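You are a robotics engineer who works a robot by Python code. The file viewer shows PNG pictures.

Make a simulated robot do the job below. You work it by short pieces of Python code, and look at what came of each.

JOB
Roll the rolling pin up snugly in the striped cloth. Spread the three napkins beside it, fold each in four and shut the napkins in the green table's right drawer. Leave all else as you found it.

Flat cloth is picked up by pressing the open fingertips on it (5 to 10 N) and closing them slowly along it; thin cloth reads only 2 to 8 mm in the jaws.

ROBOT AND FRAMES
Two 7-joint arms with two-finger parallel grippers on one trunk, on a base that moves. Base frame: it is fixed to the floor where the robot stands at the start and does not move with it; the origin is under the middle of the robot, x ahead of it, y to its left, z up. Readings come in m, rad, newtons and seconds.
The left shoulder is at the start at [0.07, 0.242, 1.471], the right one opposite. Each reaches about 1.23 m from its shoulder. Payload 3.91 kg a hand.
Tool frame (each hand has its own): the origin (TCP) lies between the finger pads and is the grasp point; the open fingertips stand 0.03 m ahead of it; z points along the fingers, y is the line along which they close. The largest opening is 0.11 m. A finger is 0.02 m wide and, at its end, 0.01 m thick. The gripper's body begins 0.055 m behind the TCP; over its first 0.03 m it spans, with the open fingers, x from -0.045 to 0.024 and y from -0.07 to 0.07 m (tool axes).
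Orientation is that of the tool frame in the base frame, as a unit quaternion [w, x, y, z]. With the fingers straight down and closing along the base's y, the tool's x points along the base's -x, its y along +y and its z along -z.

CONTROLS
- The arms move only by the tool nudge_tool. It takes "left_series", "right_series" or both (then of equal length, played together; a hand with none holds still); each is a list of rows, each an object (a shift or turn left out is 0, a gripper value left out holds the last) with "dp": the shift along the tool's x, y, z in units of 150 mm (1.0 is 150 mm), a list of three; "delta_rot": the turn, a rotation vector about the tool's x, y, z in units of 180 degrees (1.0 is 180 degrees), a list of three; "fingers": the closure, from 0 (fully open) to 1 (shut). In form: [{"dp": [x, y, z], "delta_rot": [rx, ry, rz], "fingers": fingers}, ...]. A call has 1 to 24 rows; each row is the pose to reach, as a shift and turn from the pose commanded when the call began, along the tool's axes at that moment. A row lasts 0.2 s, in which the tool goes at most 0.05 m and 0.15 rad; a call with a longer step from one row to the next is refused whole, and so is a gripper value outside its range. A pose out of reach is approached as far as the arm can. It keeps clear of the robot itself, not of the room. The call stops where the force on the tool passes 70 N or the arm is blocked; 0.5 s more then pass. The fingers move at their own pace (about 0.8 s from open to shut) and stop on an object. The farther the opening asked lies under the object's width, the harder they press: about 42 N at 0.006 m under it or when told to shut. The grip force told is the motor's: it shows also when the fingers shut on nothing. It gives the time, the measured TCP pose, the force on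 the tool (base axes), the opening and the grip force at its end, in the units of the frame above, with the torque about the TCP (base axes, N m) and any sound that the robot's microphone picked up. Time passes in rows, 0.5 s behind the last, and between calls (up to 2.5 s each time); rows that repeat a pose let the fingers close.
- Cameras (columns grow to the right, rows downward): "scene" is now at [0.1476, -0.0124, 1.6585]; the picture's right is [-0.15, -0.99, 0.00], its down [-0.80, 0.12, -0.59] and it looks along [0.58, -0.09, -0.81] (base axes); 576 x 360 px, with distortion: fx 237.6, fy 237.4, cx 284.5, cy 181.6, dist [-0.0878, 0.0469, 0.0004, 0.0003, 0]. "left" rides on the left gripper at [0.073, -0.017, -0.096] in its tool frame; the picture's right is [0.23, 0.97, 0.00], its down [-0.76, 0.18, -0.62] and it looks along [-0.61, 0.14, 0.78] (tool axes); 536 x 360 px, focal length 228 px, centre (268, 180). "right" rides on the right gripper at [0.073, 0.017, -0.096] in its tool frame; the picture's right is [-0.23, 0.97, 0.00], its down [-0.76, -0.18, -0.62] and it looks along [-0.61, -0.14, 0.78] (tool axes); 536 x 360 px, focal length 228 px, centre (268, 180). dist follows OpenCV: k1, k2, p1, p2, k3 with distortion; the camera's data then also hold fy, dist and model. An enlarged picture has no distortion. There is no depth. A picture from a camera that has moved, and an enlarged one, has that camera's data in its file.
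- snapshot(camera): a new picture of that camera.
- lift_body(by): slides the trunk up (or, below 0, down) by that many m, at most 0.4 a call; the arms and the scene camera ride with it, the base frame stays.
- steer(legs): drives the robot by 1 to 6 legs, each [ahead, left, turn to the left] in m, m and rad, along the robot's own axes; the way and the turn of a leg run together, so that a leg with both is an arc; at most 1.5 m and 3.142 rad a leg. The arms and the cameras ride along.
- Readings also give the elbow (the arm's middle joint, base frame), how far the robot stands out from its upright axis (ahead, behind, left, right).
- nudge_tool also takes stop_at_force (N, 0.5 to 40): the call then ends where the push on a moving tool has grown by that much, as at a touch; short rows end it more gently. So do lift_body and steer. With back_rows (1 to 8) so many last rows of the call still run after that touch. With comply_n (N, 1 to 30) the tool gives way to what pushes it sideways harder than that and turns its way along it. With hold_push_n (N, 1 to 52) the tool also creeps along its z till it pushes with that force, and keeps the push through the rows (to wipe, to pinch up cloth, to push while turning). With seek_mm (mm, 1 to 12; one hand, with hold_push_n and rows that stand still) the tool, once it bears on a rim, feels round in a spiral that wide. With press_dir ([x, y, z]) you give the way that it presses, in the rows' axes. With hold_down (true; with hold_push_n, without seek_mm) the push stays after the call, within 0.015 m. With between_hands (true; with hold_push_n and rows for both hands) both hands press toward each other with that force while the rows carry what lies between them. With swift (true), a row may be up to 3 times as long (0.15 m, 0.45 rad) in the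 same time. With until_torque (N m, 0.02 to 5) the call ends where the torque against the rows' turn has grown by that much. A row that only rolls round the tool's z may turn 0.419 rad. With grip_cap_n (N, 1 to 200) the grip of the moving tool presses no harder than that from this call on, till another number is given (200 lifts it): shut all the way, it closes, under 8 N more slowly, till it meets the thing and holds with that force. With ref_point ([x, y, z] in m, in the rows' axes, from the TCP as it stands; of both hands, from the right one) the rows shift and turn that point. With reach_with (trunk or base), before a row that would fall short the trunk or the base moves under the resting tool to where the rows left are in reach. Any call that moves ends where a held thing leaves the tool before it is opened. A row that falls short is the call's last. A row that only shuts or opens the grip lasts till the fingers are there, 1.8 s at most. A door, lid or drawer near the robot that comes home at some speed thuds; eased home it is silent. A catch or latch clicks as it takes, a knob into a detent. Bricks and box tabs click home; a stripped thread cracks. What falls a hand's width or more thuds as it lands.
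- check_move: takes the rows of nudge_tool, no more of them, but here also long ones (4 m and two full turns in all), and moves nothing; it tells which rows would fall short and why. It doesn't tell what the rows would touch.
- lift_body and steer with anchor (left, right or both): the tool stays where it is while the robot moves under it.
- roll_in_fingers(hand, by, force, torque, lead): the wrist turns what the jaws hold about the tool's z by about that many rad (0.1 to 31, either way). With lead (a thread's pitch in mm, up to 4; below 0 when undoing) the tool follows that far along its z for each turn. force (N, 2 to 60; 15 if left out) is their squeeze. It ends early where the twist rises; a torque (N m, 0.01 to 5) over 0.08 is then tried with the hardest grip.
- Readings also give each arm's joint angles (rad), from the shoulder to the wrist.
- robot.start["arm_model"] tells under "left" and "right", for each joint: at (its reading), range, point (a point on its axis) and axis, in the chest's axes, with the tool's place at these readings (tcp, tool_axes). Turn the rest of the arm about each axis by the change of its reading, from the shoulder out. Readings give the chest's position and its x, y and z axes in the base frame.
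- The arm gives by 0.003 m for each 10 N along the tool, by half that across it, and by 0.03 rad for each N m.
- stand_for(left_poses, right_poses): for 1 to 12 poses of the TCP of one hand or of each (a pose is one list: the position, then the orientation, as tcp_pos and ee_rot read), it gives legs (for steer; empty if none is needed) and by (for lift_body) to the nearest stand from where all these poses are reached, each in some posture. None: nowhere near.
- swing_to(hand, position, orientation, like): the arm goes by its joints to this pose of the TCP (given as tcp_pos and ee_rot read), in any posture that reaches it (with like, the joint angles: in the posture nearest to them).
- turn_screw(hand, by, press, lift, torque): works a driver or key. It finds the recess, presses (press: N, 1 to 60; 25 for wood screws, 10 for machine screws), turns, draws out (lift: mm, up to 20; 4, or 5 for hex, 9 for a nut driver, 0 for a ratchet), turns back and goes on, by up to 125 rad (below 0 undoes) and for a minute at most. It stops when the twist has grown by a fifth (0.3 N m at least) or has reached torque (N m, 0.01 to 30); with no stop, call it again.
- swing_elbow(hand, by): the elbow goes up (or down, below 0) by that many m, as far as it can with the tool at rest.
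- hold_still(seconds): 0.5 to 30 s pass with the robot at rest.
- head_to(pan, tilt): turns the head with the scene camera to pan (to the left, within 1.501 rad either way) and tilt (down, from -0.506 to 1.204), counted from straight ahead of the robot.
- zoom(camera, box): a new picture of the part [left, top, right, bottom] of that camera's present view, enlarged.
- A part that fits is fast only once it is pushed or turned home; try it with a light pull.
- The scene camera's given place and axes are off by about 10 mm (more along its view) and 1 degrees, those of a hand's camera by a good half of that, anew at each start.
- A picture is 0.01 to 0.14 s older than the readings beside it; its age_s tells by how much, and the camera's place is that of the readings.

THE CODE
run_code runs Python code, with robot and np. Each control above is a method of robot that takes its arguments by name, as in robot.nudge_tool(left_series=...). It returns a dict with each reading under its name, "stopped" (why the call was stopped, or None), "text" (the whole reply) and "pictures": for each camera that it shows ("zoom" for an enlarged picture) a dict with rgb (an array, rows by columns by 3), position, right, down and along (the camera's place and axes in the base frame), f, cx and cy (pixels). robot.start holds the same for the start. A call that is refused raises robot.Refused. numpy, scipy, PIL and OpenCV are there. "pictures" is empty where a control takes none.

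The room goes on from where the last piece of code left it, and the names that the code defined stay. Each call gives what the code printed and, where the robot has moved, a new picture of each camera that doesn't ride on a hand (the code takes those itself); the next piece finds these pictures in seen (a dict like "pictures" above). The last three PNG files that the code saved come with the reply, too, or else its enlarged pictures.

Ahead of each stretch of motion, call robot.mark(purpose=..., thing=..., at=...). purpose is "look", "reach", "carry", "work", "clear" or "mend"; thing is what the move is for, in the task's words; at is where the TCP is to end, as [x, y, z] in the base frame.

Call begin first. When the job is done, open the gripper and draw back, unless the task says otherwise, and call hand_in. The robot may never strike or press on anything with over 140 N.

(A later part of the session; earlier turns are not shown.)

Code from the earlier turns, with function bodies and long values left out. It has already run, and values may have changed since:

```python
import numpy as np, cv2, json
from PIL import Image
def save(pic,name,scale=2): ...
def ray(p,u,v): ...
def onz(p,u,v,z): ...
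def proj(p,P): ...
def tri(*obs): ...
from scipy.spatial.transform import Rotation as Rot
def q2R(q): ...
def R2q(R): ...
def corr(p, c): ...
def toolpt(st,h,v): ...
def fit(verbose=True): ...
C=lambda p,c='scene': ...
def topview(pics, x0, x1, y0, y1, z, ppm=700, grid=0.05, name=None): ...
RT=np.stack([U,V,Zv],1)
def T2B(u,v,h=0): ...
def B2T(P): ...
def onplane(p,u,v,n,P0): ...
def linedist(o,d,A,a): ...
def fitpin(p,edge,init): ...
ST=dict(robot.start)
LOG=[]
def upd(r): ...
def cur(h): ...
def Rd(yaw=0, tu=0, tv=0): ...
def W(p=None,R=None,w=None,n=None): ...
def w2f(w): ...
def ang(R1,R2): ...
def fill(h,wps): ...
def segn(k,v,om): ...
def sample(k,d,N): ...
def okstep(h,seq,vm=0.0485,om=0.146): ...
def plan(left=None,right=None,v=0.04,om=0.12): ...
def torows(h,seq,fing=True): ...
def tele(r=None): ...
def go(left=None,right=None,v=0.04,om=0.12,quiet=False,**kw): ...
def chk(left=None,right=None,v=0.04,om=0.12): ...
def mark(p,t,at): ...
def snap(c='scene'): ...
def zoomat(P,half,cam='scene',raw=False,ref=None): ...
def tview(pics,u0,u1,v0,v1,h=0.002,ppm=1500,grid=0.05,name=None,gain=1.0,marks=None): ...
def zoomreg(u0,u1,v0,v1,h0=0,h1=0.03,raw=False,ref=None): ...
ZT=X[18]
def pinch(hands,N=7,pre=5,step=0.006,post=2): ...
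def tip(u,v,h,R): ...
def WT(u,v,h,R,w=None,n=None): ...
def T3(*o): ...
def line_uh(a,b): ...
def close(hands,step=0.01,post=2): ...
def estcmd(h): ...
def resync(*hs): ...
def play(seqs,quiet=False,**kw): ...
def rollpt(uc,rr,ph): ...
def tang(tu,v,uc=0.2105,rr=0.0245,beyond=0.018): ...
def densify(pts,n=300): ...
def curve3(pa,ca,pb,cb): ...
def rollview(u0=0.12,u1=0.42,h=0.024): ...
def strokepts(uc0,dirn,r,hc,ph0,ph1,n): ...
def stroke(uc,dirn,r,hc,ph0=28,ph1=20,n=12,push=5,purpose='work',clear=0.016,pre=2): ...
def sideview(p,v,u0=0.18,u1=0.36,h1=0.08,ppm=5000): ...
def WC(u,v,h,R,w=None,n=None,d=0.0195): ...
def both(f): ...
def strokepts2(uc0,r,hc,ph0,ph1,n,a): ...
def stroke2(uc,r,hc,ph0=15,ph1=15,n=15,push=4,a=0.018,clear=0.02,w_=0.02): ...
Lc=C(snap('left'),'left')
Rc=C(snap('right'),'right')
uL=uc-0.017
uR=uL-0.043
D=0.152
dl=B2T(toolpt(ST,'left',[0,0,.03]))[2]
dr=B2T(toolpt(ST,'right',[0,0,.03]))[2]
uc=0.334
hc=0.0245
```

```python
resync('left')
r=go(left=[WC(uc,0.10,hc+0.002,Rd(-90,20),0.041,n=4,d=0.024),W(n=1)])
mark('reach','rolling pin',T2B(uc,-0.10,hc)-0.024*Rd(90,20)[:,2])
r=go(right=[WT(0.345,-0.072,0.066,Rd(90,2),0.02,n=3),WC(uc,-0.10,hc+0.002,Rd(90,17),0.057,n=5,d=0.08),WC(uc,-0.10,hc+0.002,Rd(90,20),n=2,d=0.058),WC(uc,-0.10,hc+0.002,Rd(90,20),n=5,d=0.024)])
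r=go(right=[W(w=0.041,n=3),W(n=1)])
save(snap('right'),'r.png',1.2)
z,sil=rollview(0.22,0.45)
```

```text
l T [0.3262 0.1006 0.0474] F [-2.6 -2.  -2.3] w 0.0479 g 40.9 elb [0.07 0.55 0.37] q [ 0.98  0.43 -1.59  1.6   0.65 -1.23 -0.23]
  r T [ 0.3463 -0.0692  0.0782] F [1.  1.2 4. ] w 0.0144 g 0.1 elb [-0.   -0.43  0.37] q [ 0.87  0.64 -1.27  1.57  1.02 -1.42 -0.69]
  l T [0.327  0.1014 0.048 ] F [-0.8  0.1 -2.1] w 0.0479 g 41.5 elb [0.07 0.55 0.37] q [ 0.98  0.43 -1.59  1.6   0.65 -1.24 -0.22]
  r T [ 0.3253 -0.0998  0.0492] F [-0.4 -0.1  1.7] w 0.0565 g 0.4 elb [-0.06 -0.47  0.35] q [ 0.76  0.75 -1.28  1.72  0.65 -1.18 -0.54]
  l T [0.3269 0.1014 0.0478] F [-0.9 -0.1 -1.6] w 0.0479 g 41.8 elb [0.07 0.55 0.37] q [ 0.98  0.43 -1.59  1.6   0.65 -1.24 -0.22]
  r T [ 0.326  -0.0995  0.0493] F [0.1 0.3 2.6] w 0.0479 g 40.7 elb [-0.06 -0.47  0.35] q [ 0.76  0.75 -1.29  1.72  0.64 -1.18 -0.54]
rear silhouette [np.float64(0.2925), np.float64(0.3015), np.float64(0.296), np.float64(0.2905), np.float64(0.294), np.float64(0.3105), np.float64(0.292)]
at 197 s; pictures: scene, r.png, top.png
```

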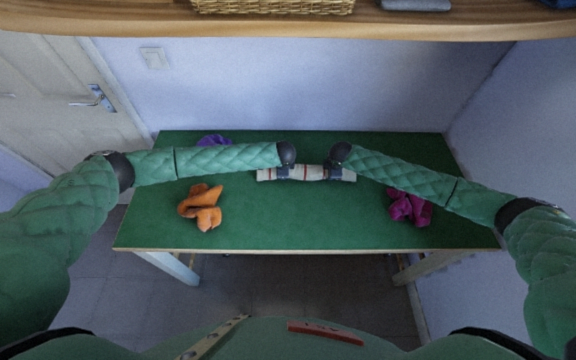

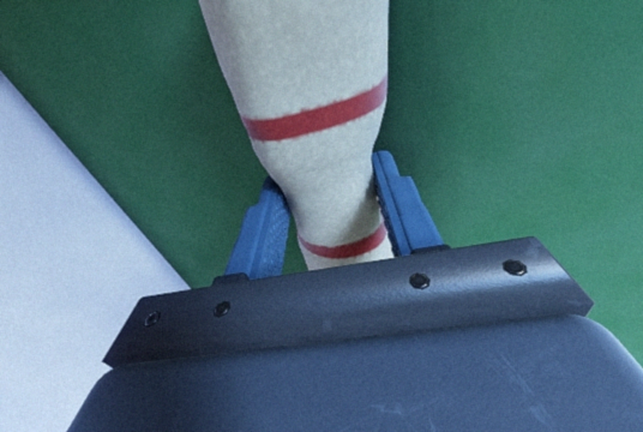

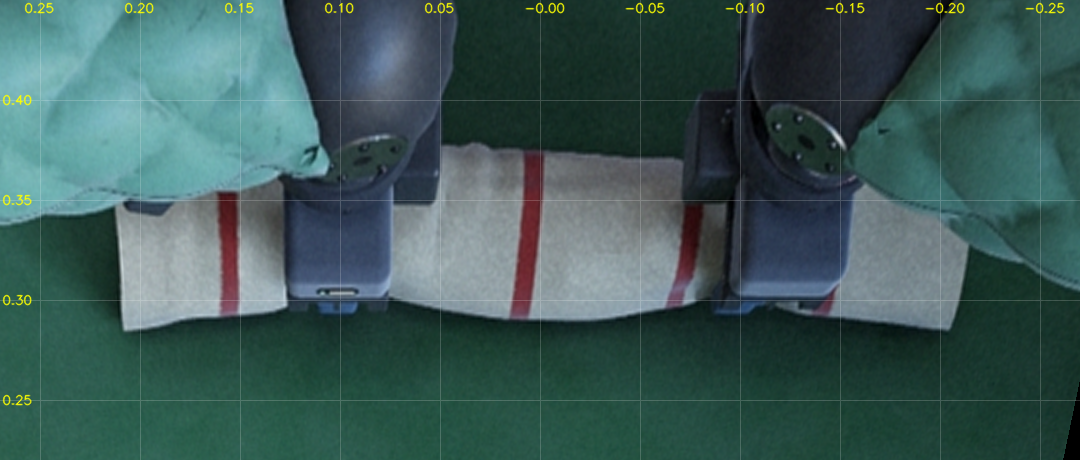

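```python
mark('carry','rolling pin',T2B(0.50,0.10,0.049))
w=both(lambda v,y:[WC(0.338,v,0.05,Rd(y,19),n=3,d=0.024),WC(0.45,v,0.06,Rd(y,14),n=6,d=0.024),WC(0.535,v,0.045,Rd(y,10),n=5,d=0.024),WC(0.525,v,0.031,Rd(y,4),n=3,d=0.024),WC(0.503,v,0.0262,Rd(y,-8),n=5,d=0.024)])
chk(**w)
r=go(**w)
z,sil=rollview(0.38,0.62)
save(snap('left'),'l.png',1.2);save(snap('right'),'r.png',1.2)
```

```text
22 rows; every row is in reach
  l T [0.5066 0.1011 0.0506] F [-0.3  3.5 -1.8] w 0.0479 g 41.5 elb [0.13 0.38 0.4 ] q [ 1.09  0.11 -1.42  0.76  1.24 -1.38 -0.9 ]
  r T [ 0.5077 -0.0997  0.0513] F [ 3.4 -4.3  3. ] w 0.0475 g 40.4 elb [ 0.08 -0.3   0.38] q [ 1.    0.39 -1.23  0.93  1.14 -1.46 -1.08]
rear silhouette [np.float64(0.455), np.float64(0.461), np.float64(0.459), np.float64(0.457), np.float64(0.4615), np.float64(0.4655), np.float64(0.4615)]
at 201 s; pictures: scene, top.png, l.png, r.png
```

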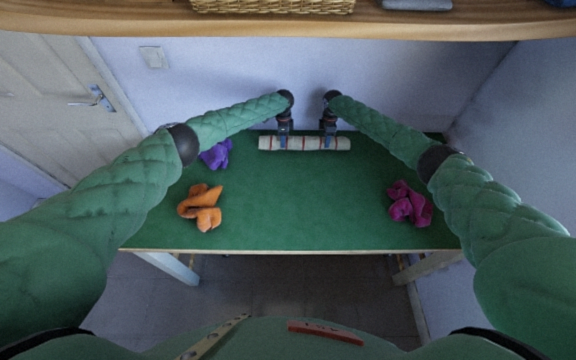

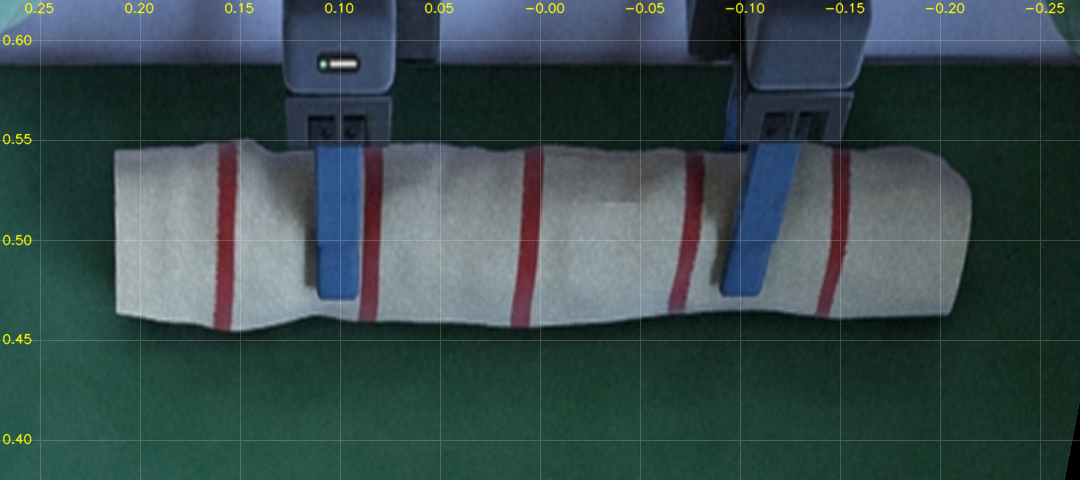

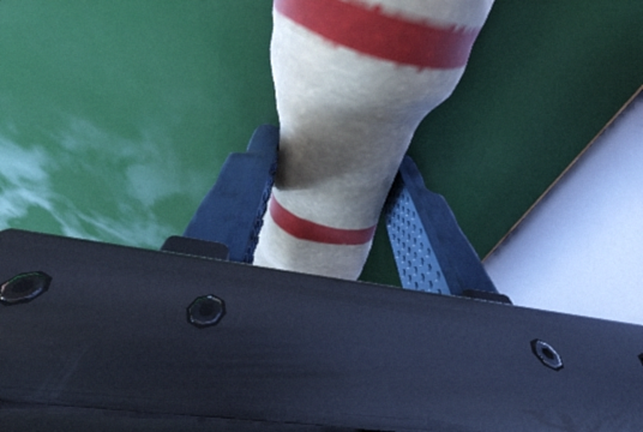

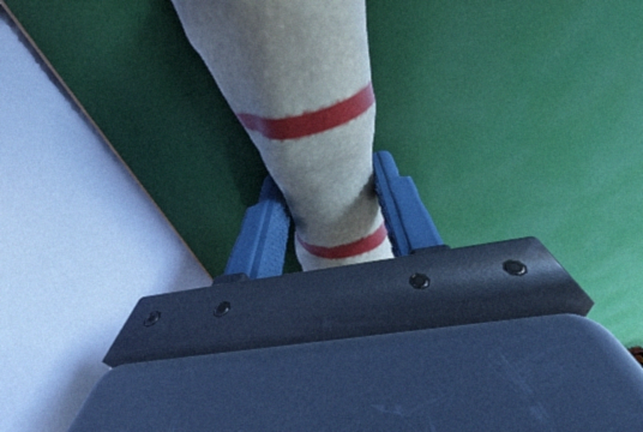

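```python
mark('clear','rolling pin',tip(0.49,0.11,0.085,Rd(-90,0)))
r=go(**both(lambda v,y:[WC(0.503,v,0.0258,Rd(y,-8),0.06,n=4,d=0.024),WC(0.503,v,0.0258,Rd(y,-7),0.064,n=4,d=0.06),WT(0.495,v*1.15,0.09,Rd(y,0),n=4)]))
z,sil=rollview(0.36,0.62)
```

```text
l T [0.4943 0.1153 0.1204] F [0.  0.1 0.9] w 0.0641 g 0.0 elb [0.13 0.46 0.43] q [ 1.13  0.26 -1.44  1.09  1.17 -1.37 -0.73]
  r T [ 0.4942 -0.1161  0.1196] F [-0.  -0.1  0.2] w 0.0648 g 0.0 elb [ 0.06 -0.37  0.4 ] q [ 1.01  0.53 -1.22  1.2   1.1  -1.43 -0.95]
rear silhouette [np.float64(0.4505), np.float64(0.4595), np.float64(0.4535), np.float64(0.451), np.float64(0.457), np.float64(0.46), np.float64(0.459)]
at 205 s; pictures: scene, top.png
```

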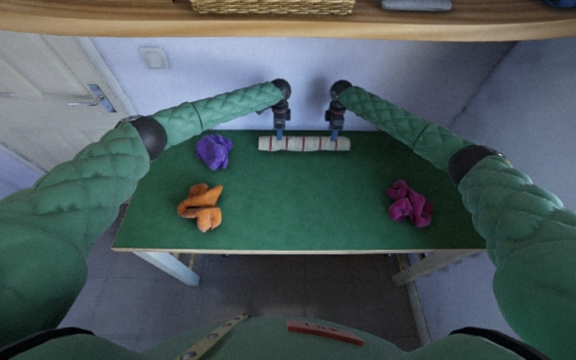

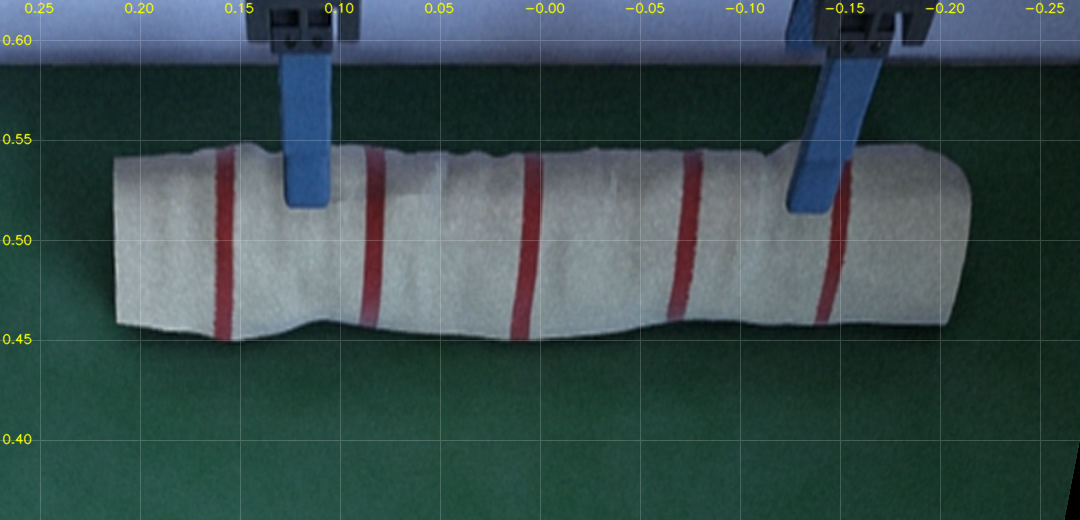

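```python
ZO=zoomreg(0.05,0.30,0.30,0.54,0,0.06);save(ZO,'a.png',2)
ZU=zoomreg(0.33,0.58,0.30,0.54,0,0.06);save(ZU,'b.png',2)
ZM=zoomreg(0.07,0.32,-0.54,-0.30,0,0.06)
def savg(p,name,scale=2,g=1.4):
    save({'rgb':255*(np.asarray(p['rgb'])/255.)**(1/g)},name,scale)
savg(ZM,'c.png',2)
```

```text
at 205 s; pictures: a.png, b.png, c.png
```

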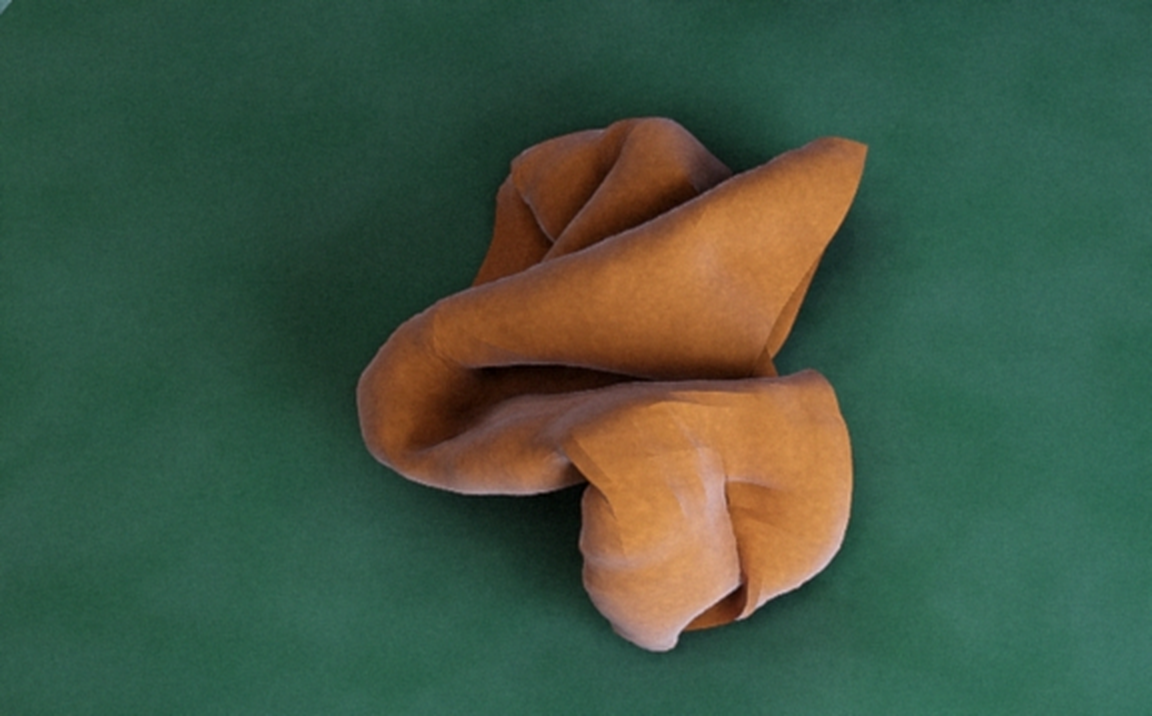

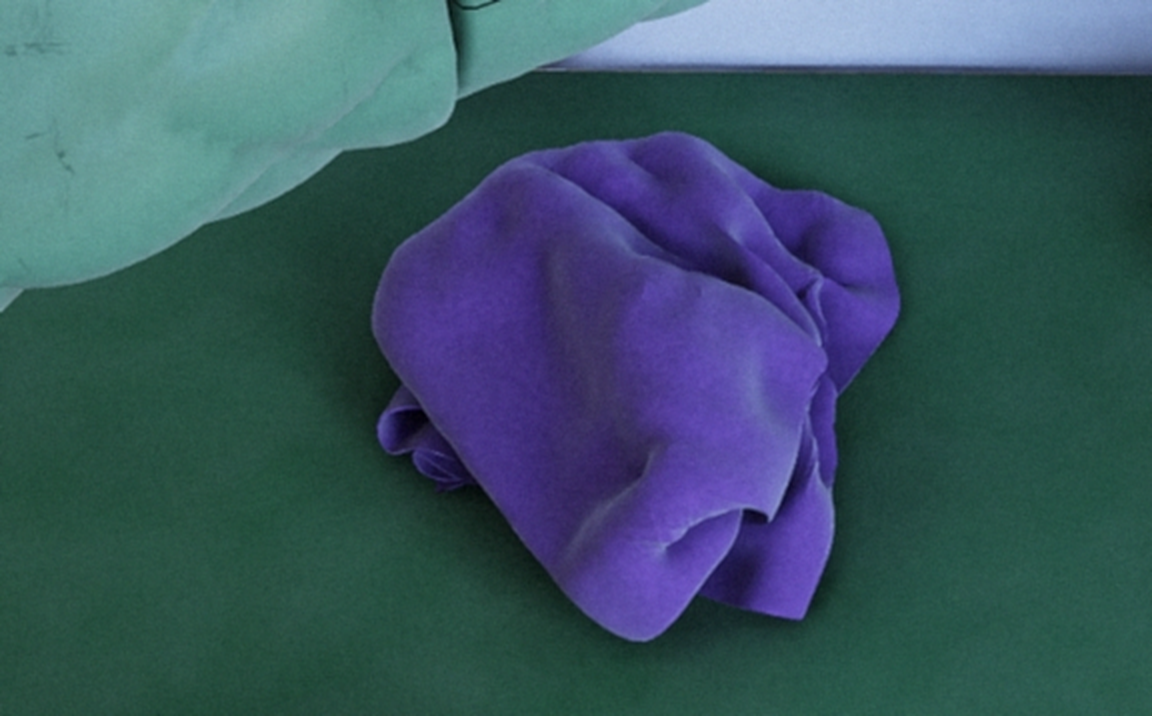

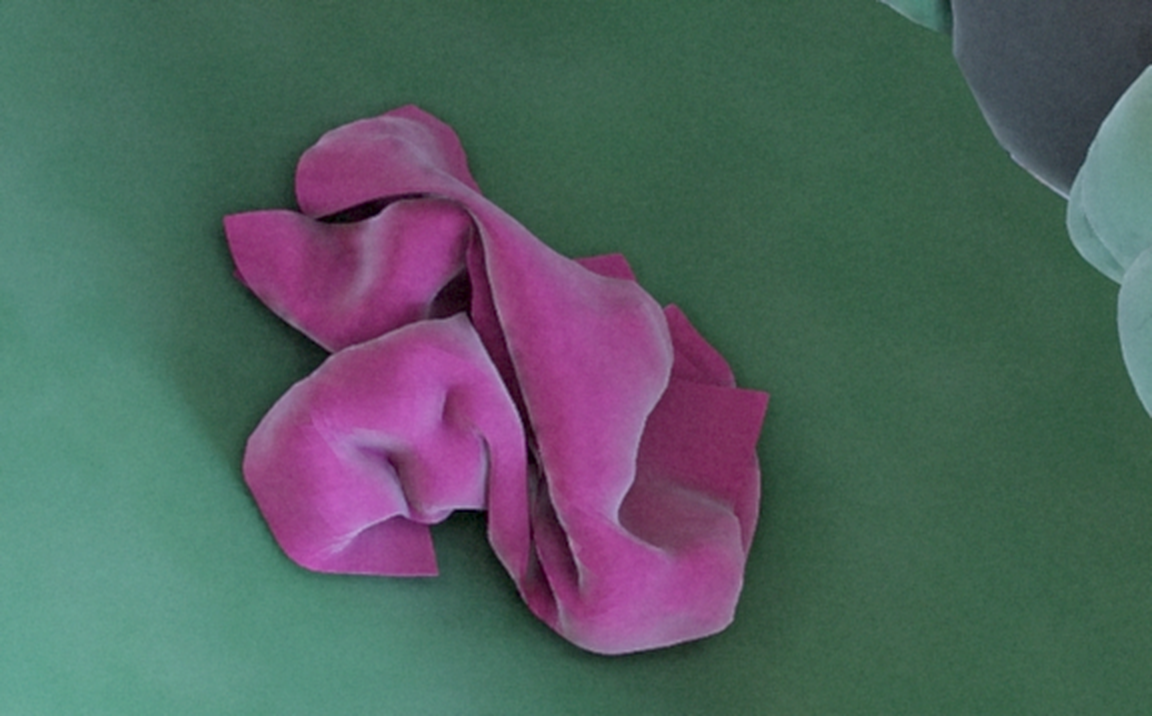

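```python
print('corner',B2T(onz(ZM,437/2,575/2,ZT+0.003)),B2T(onz(ZM,310/2,572/2,ZT+0.003)),B2T(onz(ZM,428/2,525/2,ZT+0.003)))
Rv=Rd(80,0,32)
mark('reach','magenta napkin',tip(0.47,-0.26,0.08,Rv))
r=go(right=[WT(0.49,-0.21,0.10,Rd(88,0,15),0.09,n=4),WT(0.475,-0.26,0.08,Rv,0.10,n=4)],
     left=[WT(0.42,0.15,0.12,Rd(-75),n=4),WT(0.33,0.20,0.16,Rd(-55),n=4)])
Rc=C(snap('right'),'right')
uv=proj(Rc,T2B(0.50,-0.21,0.025))[0];print(uv,B2T(Rc['position']))
zr=C(robot.zoom(camera='right',box=[uv[0]-66,uv[1]-44,uv[0]+66,uv[1]+44])['pictures']['zoom'],'right')
Image.fromarray(sideview(zr,-0.218,0.42,0.60,0.09)).save('a.png')
z,sil=rollview(0.36,0.62)
```

```text
corner [ 0.1168 -0.3774  0.003 ] [ 0.1178 -0.3336  0.003 ] [ 0.1357 -0.3798  0.003 ]
  l T [0.3281 0.2006 0.1894] F [0.  0.2 0.7] w 0.0641 g 0.1 elb [0.05 0.63 0.42] q [ 1.04  0.6  -1.36  1.72  1.11 -1.52  0.13]
  r T [ 0.4753 -0.275   0.1057] F [ 0.2  0.1 -0.1] w 0.0983 g 0.0 elb [-0.02 -0.46  0.38] q [ 0.84  0.7  -0.93  1.07  1.6  -1.31 -1.29]
[253.7874 128.6155] [ 0.4465 -0.3923  0.1533]
rear silhouette [np.float64(0.45), np.float64(0.4595), np.float64(0.453), np.float64(0.4505), np.float64(0.457), np.float64(0.46), np.float64(0.459)]
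at 208 s; pictures: scene, a.png, top.png
```

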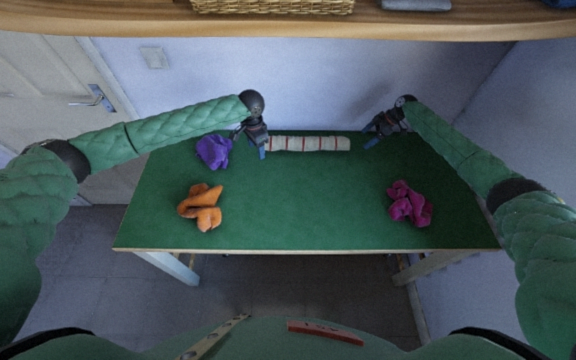

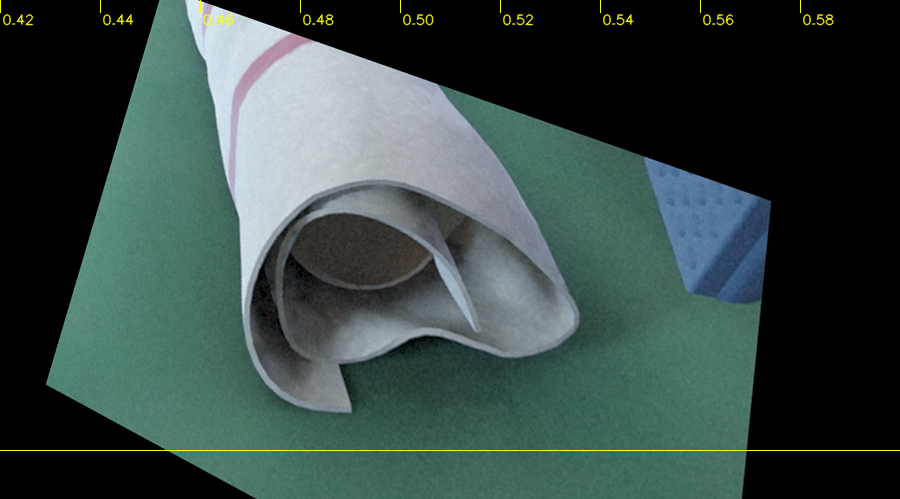

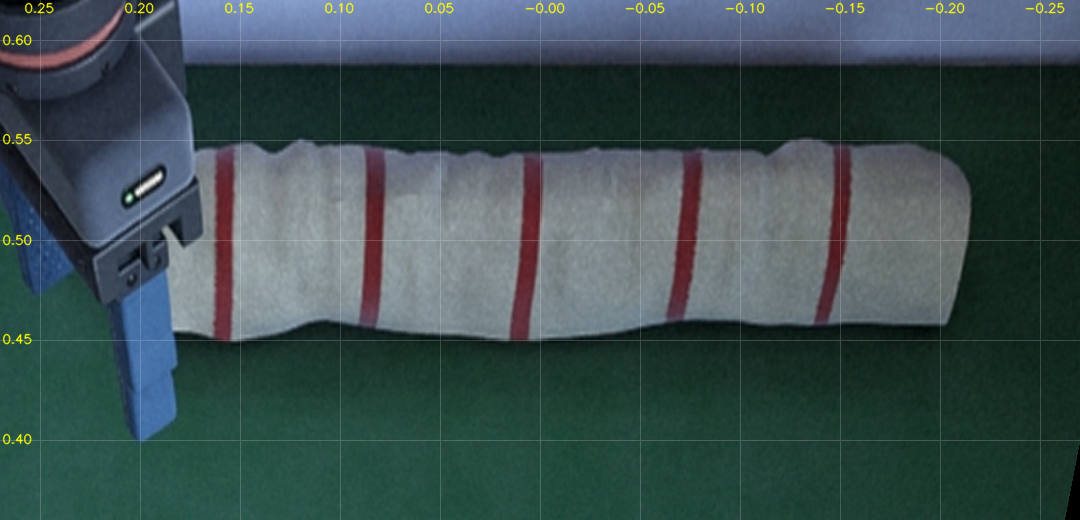

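```python
mark('reach','magenta napkin',tip(0.125,-0.36,0.09,Rd(0)))
r=go(right=[WT(0.38,-0.29,0.13,Rd(50,0,15),0.07,n=5),WT(0.24,-0.33,0.12,Rd(10,0,0),0.04,n=6)])
print(ST['stands out'])
```

```text
l T [0.3282 0.2005 0.1894] F [0.  0.2 0.8] w 0.0641 g 0.1 elb [0.05 0.63 0.42] q [ 1.04  0.6  -1.36  1.72  1.11 -1.52  0.13]
  r T [ 0.2403 -0.3302  0.1508] F [0.4 0.2 0.4] w 0.0403 g 0.1 elb [-0.18 -0.6   0.45] q [ 0.68  1.12 -1.04  1.84  1.14 -1.38  0.48]
[0.81, 0.27, 0.6, 0.81]
at 211 s; pictures: scene
```

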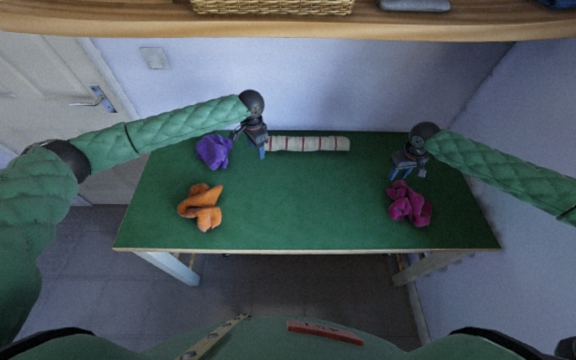

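```python
r=upd(robot.swing_elbow(hand='right',by=-0.17));resync('right');tele(r);print(ST['stands out'])
r=go(right=[WT(0.14,-0.355,0.10,Rd(0),0.032,n=5),WT(0.122,-0.36,0.06,Rd(0),n=3)]);print(ST['stands out'])
Rc=C(snap('right'),'right');savg(Rc,'r.png',2,1.2)
```

```text
l T [0.3281 0.2008 0.1891] F [-0.   0.4  0.6] w 0.0641 g 0.0 elb [0.05 0.63 0.42] q [ 1.05  0.6  -1.37  1.72  1.12 -1.52  0.13]
  r T [ 0.2404 -0.3295  0.1503] F [-0.2  0.  -0.2] w 0.0403 g 0.0 elb [-0.23 -0.5   0.28] q [ 0.23  0.78 -0.31  1.84  0.82 -1.76  0.24]
[0.81, 0.27, 0.6, 0.72]
  l T [0.3283 0.2004 0.1893] F [-0.2  0.2  0.8] w 0.0641 g 0.1 elb [0.05 0.63 0.42] q [ 1.05  0.6  -1.37  1.71  1.12 -1.51  0.13]
  r T [ 0.122  -0.3602  0.0899] F [0.3 0.3 0.3] w 0.0331 g 0.0 elb [-0.36 -0.53  0.28] q [-0.1   0.84 -0.16  1.97  0.79 -1.62  0.4 ]
[0.81, 0.27, 0.6, 0.74]
at 215 s; pictures: scene, r.png
```

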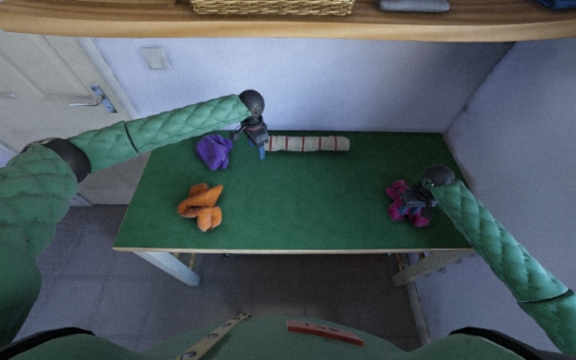

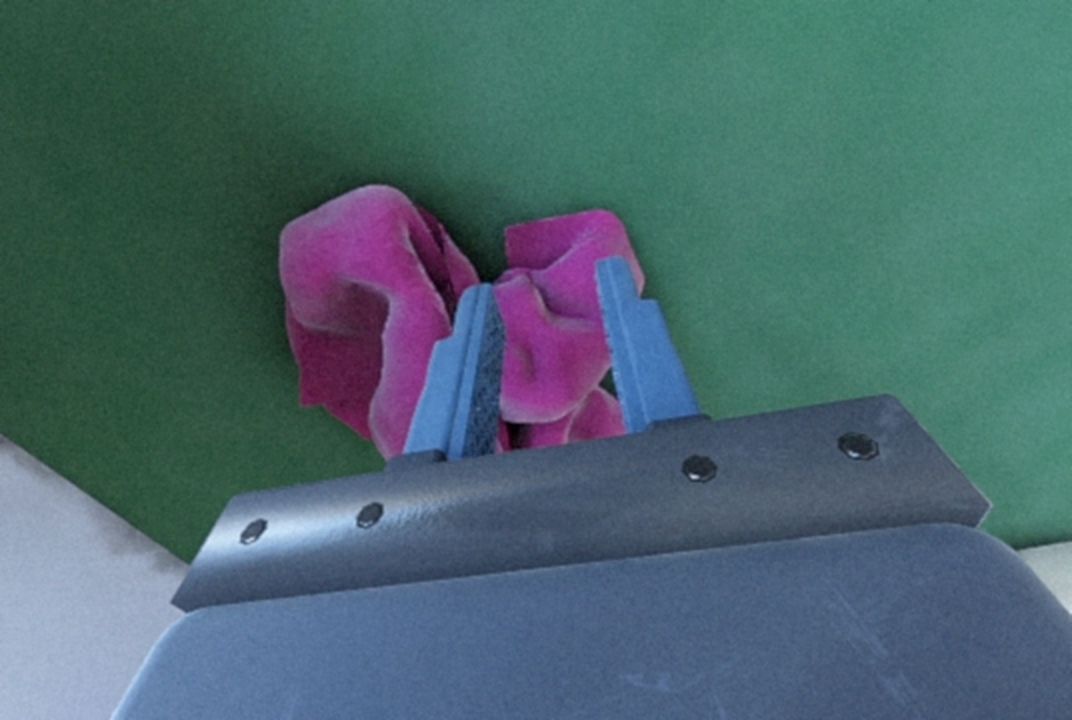

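```python
print(T3((ZM,437/2,575/2),(Rc,505/2,228/2)))
print(T3((ZM,315/2,571/2),(Rc,606/2,210/2)))
print(T3((ZM,433/2,522/2),(Rc,503/2,272/2)))
zr=C(robot.zoom(camera='right',box=[225,90,345,170])['pictures']['zoom'],'right');savg(zr,'r.png',1.6,1.2)
```

```text
(array([ 0.1166, -0.3769,  0.004 ]), [0.0002, 0.0002])
(array([ 0.1175, -0.3338,  0.0062]), [0.0008, 0.0008])
(array([ 0.1395, -0.3847, -0.0018]), [0.0003, 0.0003])
at 215 s; pictures: r.png
```

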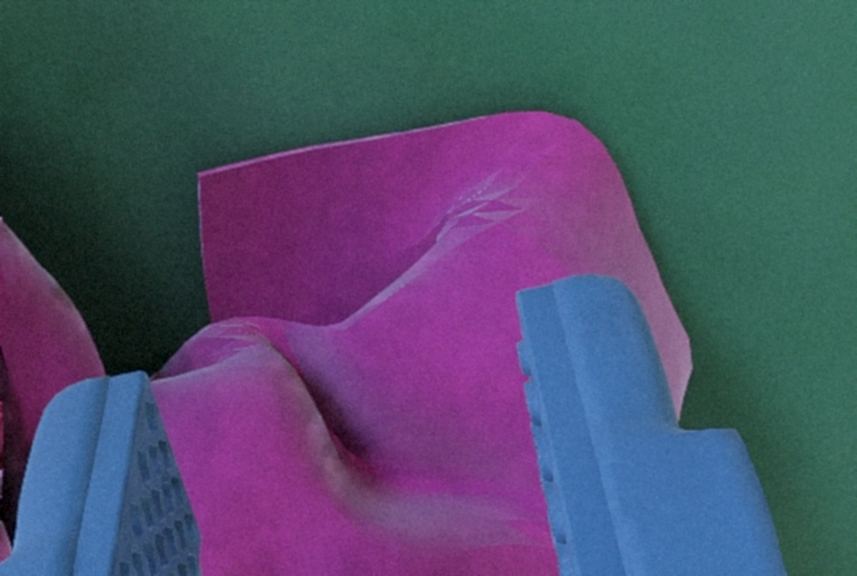

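```python
mark('reach','magenta napkin',tip(0.122,-0.357,0.002,Rd(0)))
r=go(right=[WT(0.117,-0.357,0.025,Rd(0),0.028,n=3),WT(0.122,-0.357,0.005,Rd(0),n=3)],quiet=True)
r=pinch(['right'],N=6,pre=3,step=0.0055,post=3)
savg(snap('right'),'r.png',1.5,1.2)
```

```text
l T [0.3282 0.2009 0.1893] F [-0.2  0.2  0.8] w 0.0641 g 0.1 elb [0.06 0.63 0.42] q [ 1.05  0.6  -1.37  1.71  1.12 -1.51  0.13]
  r T [ 0.1228 -0.3571  0.0319] F [-0.4 -0.7  3.9] w 0.0 g 32.9 elb [-0.36 -0.51  0.27] q [-0.1   0.8  -0.22  1.88  0.74 -1.54  0.37]
at 221 s; pictures: scene, r.png
```

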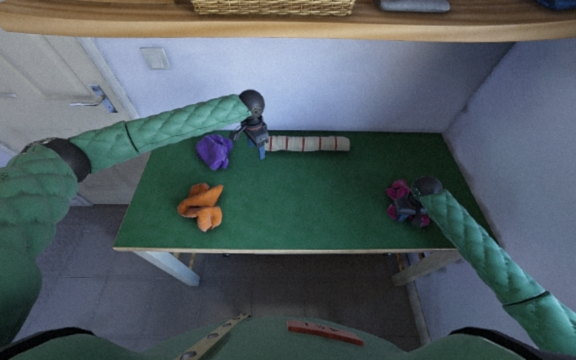

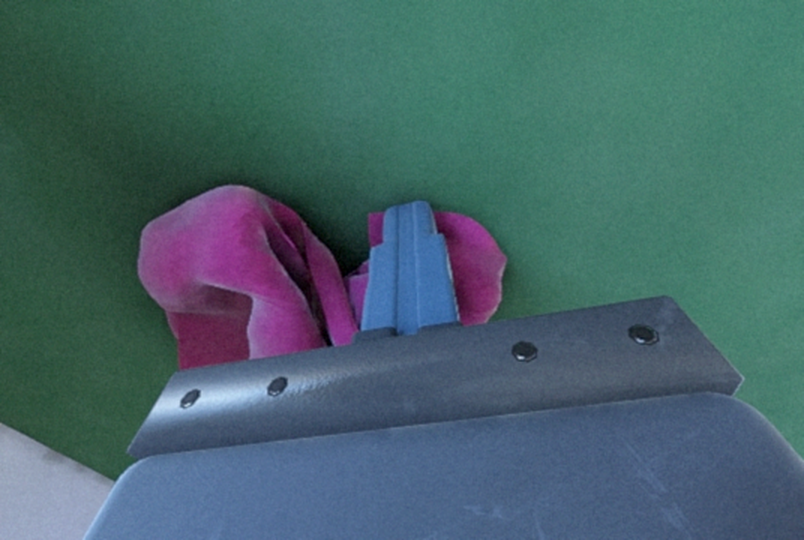

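```python
mark('mend','magenta napkin',tip(0.123,-0.348,0.002,Rd(0)))
r=go(right=[WT(0.119,-0.355,0.014,Rd(0),0.004,n=2),WT(0.112,-0.348,0.024,Rd(0),0.046,n=3),WT(0.123,-0.348,0.004,Rd(0),n=4)],quiet=True)
savg(snap('right'),'r0.png',1.5,1.2)
r=pinch(['right'],N=8,pre=6,step=0.0055,post=3)
savg(snap('right'),'r.png',1.5,1.2)
```

```text
l T [0.3285 0.2004 0.189 ] F [-0.3  0.2  0.6] w 0.0641 g 0.0 elb [0.06 0.63 0.42] q [ 1.05  0.6  -1.37  1.71  1.12 -1.51  0.13]
  r T [ 0.1229 -0.3494  0.0318] F [ 0.  -3.2  7.4] w 0.0029 g 7.2 elb [-0.36 -0.51  0.26] q [-0.09  0.79 -0.23  1.89  0.73 -1.55  0.38]
at 237 s; pictures: scene, r0.png, r.png
```

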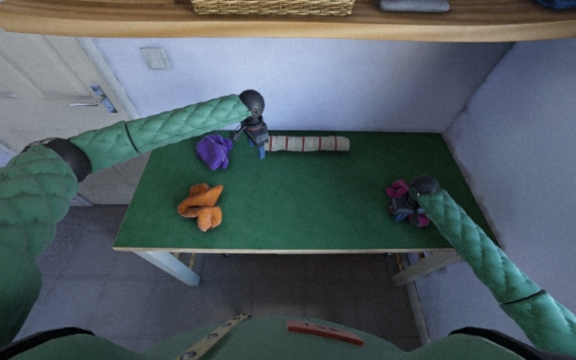

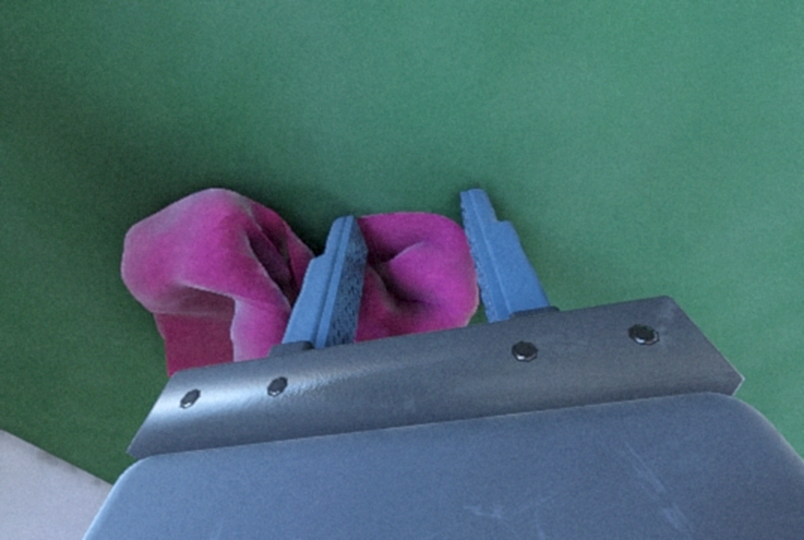

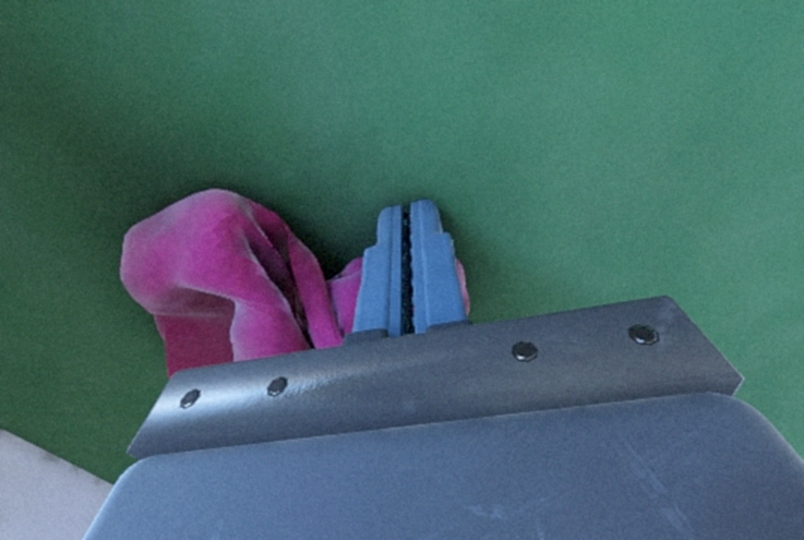

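```python
RH=Rd(0,35,20)
wp=[WT(0.125,-0.345,0.10,Rd(0,5,3),n=4),WT(0.135,-0.27,0.30,Rd(0,22,12),n=7),WT(0.14,-0.12,0.47,RH,n=9)]
wl=[WT(0.30,0.22,0.17,Rd(-50),n=4),WT(0.20,0.25,0.2,Rd(-45,10,-15),n=7),WT(0.12,0.24,0.22,Rd(-45,25,-35),0.08,n=9)]
chk(right=wp)
mark('carry','magenta napkin',wp[-1]['p'])
r=go(right=wp);print(ST['stands out'])
```

```text
20 rows; right hand would fall short: row 18, 19, 20 (row 18: joint 4 at its end (1 is at the shoulder); short by 0.02 m and 0.017 rad; the last pose is in reach with the trunk moved by -0.15 m; with reach_with the robot looks for a place from which the rows are in reach)
  !! right off by 0.0579 0.062
  l T [0.3279 0.2003 0.1896] F [-0.4  0.4  0.7] w 0.0641 g 0.0 elb [0.06 0.63 0.42] q [ 1.05  0.6  -1.37  1.71  1.12 -1.52  0.13]
  r T [ 0.1226 -0.1772  0.4599] F [0.3 0.1 0.3] w 0.0025 g 6.5 elb [-0.24 -0.51  0.28] q [ 0.22  0.78 -0.02  2.53  1.   -1.72  0.81]
[0.81, 0.27, 0.6, 0.72]
at 241 s; pictures: scene
```

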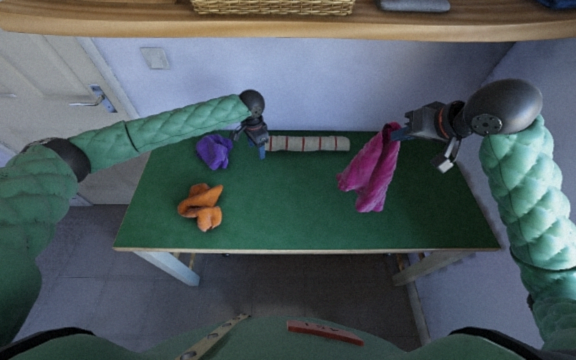

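```python
resync()
z=C(robot.zoom(camera='scene',box=[300,105,460,225])['pictures']['zoom']);savg(z,'a.png',2,1.3)
Rc=C(snap('right'),'right');savg(Rc,'r.png',1.5,1.2)
print(LOG[-1][:200]); print(B2T(toolpt(ST,'right',[0,0,.03])))
```

```text
clock: 241.1
left_tcp_pos: [1.1153, 0.5191, 1.0109]
left_ee_rot: [0.005, 0.394, 0.919, 0.001]
left_contact_force: [-0.5, 0.3, 0.7]
left_wrist_torque: [-0.04, -0.08, -0.01]
left_gripper_width: 0.0641
l
[ 0.138  -0.1681  0.4359]
at 244 s; pictures: a.png, r.png
```

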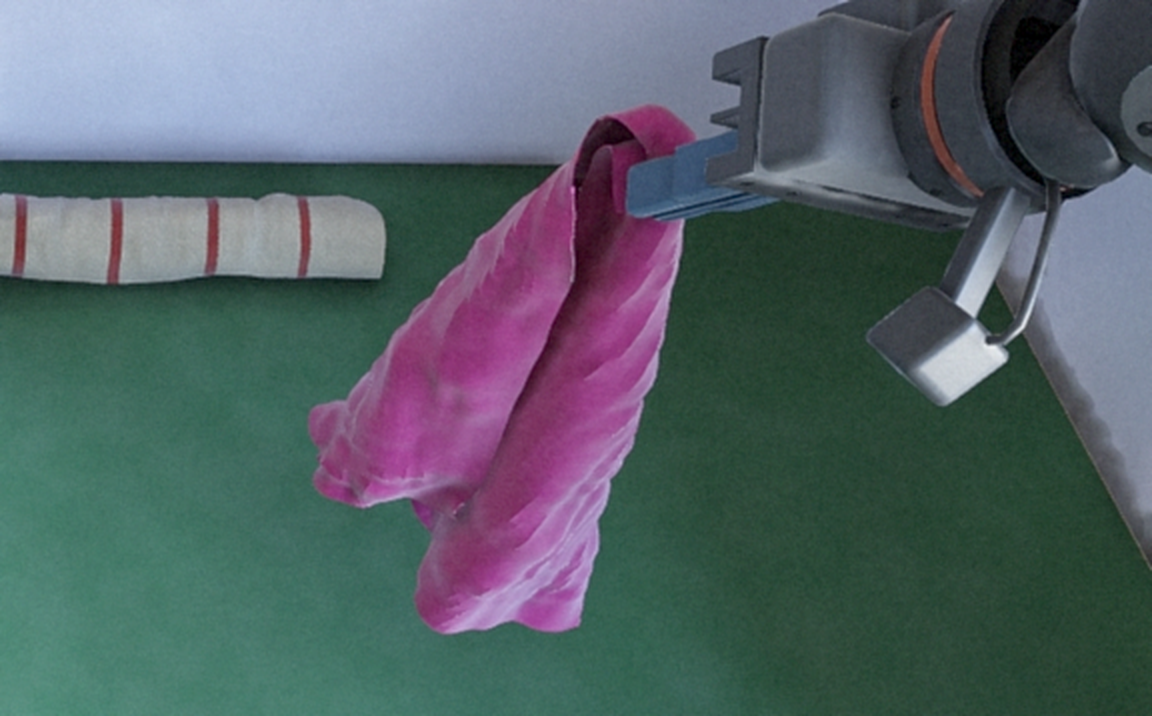

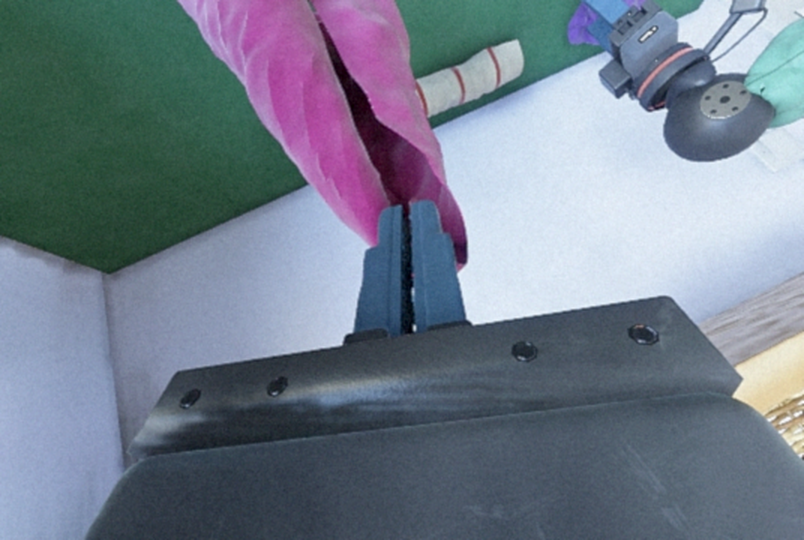

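```python
def Rp(az,el,roll=0):
    a,e=np.radians([az,el]);z=RT@np.array([np.cos(a)*np.cos(e),np.sin(a)*np.cos(e),-np.sin(e)]);x=-RT@np.array([np.cos(a)*np.sin(e),np.sin(a)*np.sin(e),np.cos(e)])
    return np.stack([x,np.cross(z,x),z],1)@Rot.from_rotvec([0,0,np.radians(roll)]).as_matrix()
def safe(left=None,right=None,v=0.04,om=0.12,**kw):
    seqs=plan(left,right,v,om);N=len(next(iter(seqs.values())))
    ii=np.unique(np.linspace(0,N-1,min(N,24)).round().astype(int))
    t=robot.check_move(**{h+'_series':torows(h,[s[i] for i in ii]) for h,s in seqs.items()})['text']
    if 'every row is in reach' not in t: raise RuntimeError('not moved: '+t)
    return play(seqs,**kw)
wl=[WT(0.17,0.14,0.20,Rp(-55,62),0.07,n=6),WT(0.03,0.02,0.19,Rp(-55,35),n=6)]
mark('reach','magenta napkin',wl[-1]['p'])
r=safe(left=wl)
Lc=C(snap('left'),'left');savg(Lc,'l.png',2,1.2)
z=C(robot.zoom(camera='scene',box=[300,105,460,225])['pictures']['zoom'])
```

```text
l T [0.0163 0.0394 0.2071] F [-1.3  0.2  1.1] w 0.0702 g 0.0 elb [-0.15  0.66  0.25] q [ 0.46  0.66 -1.33  2.35  0.09 -0.95  0.64]
  r T [ 0.1233 -0.1772  0.4595] F [ 0.6 -0.2  0. ] w 0.0025 g 6.3 elb [-0.23 -0.51  0.28] q [ 0.22  0.77 -0.02  2.52  1.   -1.72  0.81]
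at 247 s; pictures: scene, l.png
```

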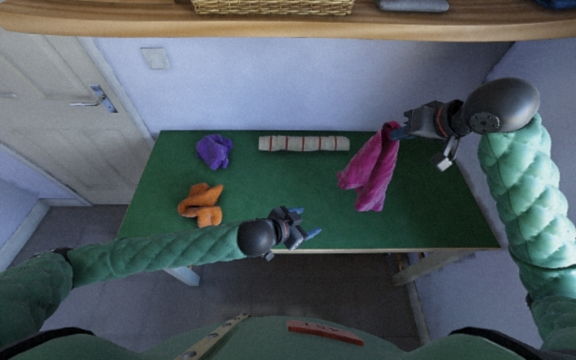

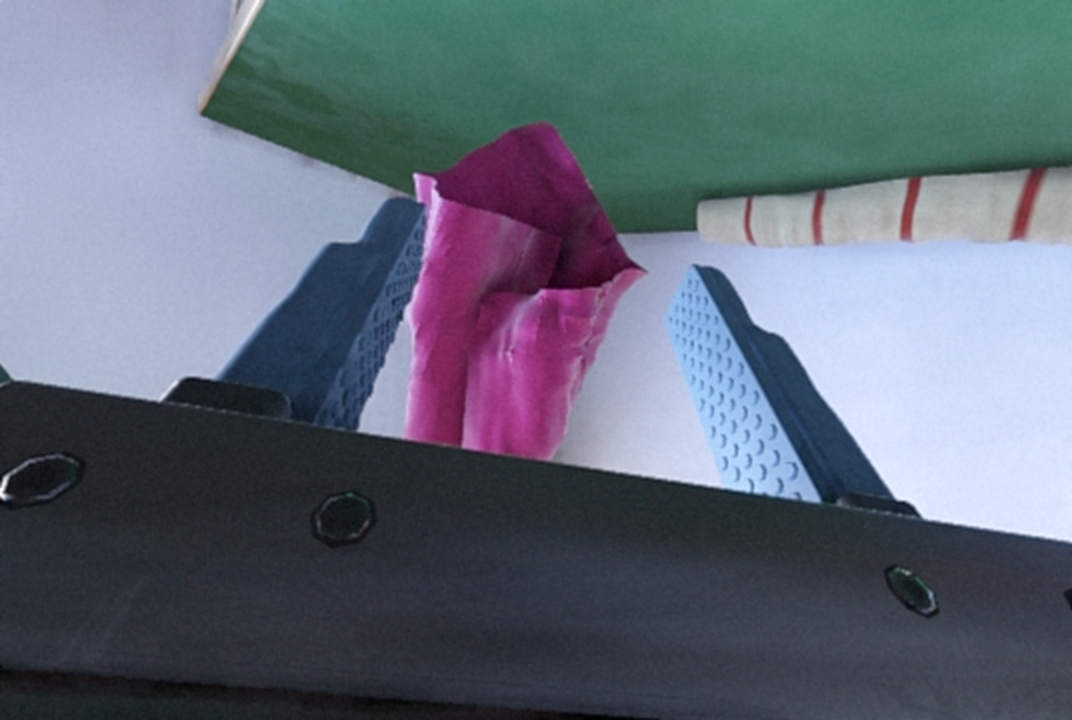

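```python
zl=C(robot.zoom(camera='left',box=[150,50,380,205])['pictures']['zoom'],'left');savg(zl,'l.png',2,1.3)
z=C(robot.zoom(camera='scene',box=[325,160,405,220])['pictures']['zoom']);savg(z,'a.png',1.8,1.4)
```

```text
at 247 s; pictures: l.png, a.png
```

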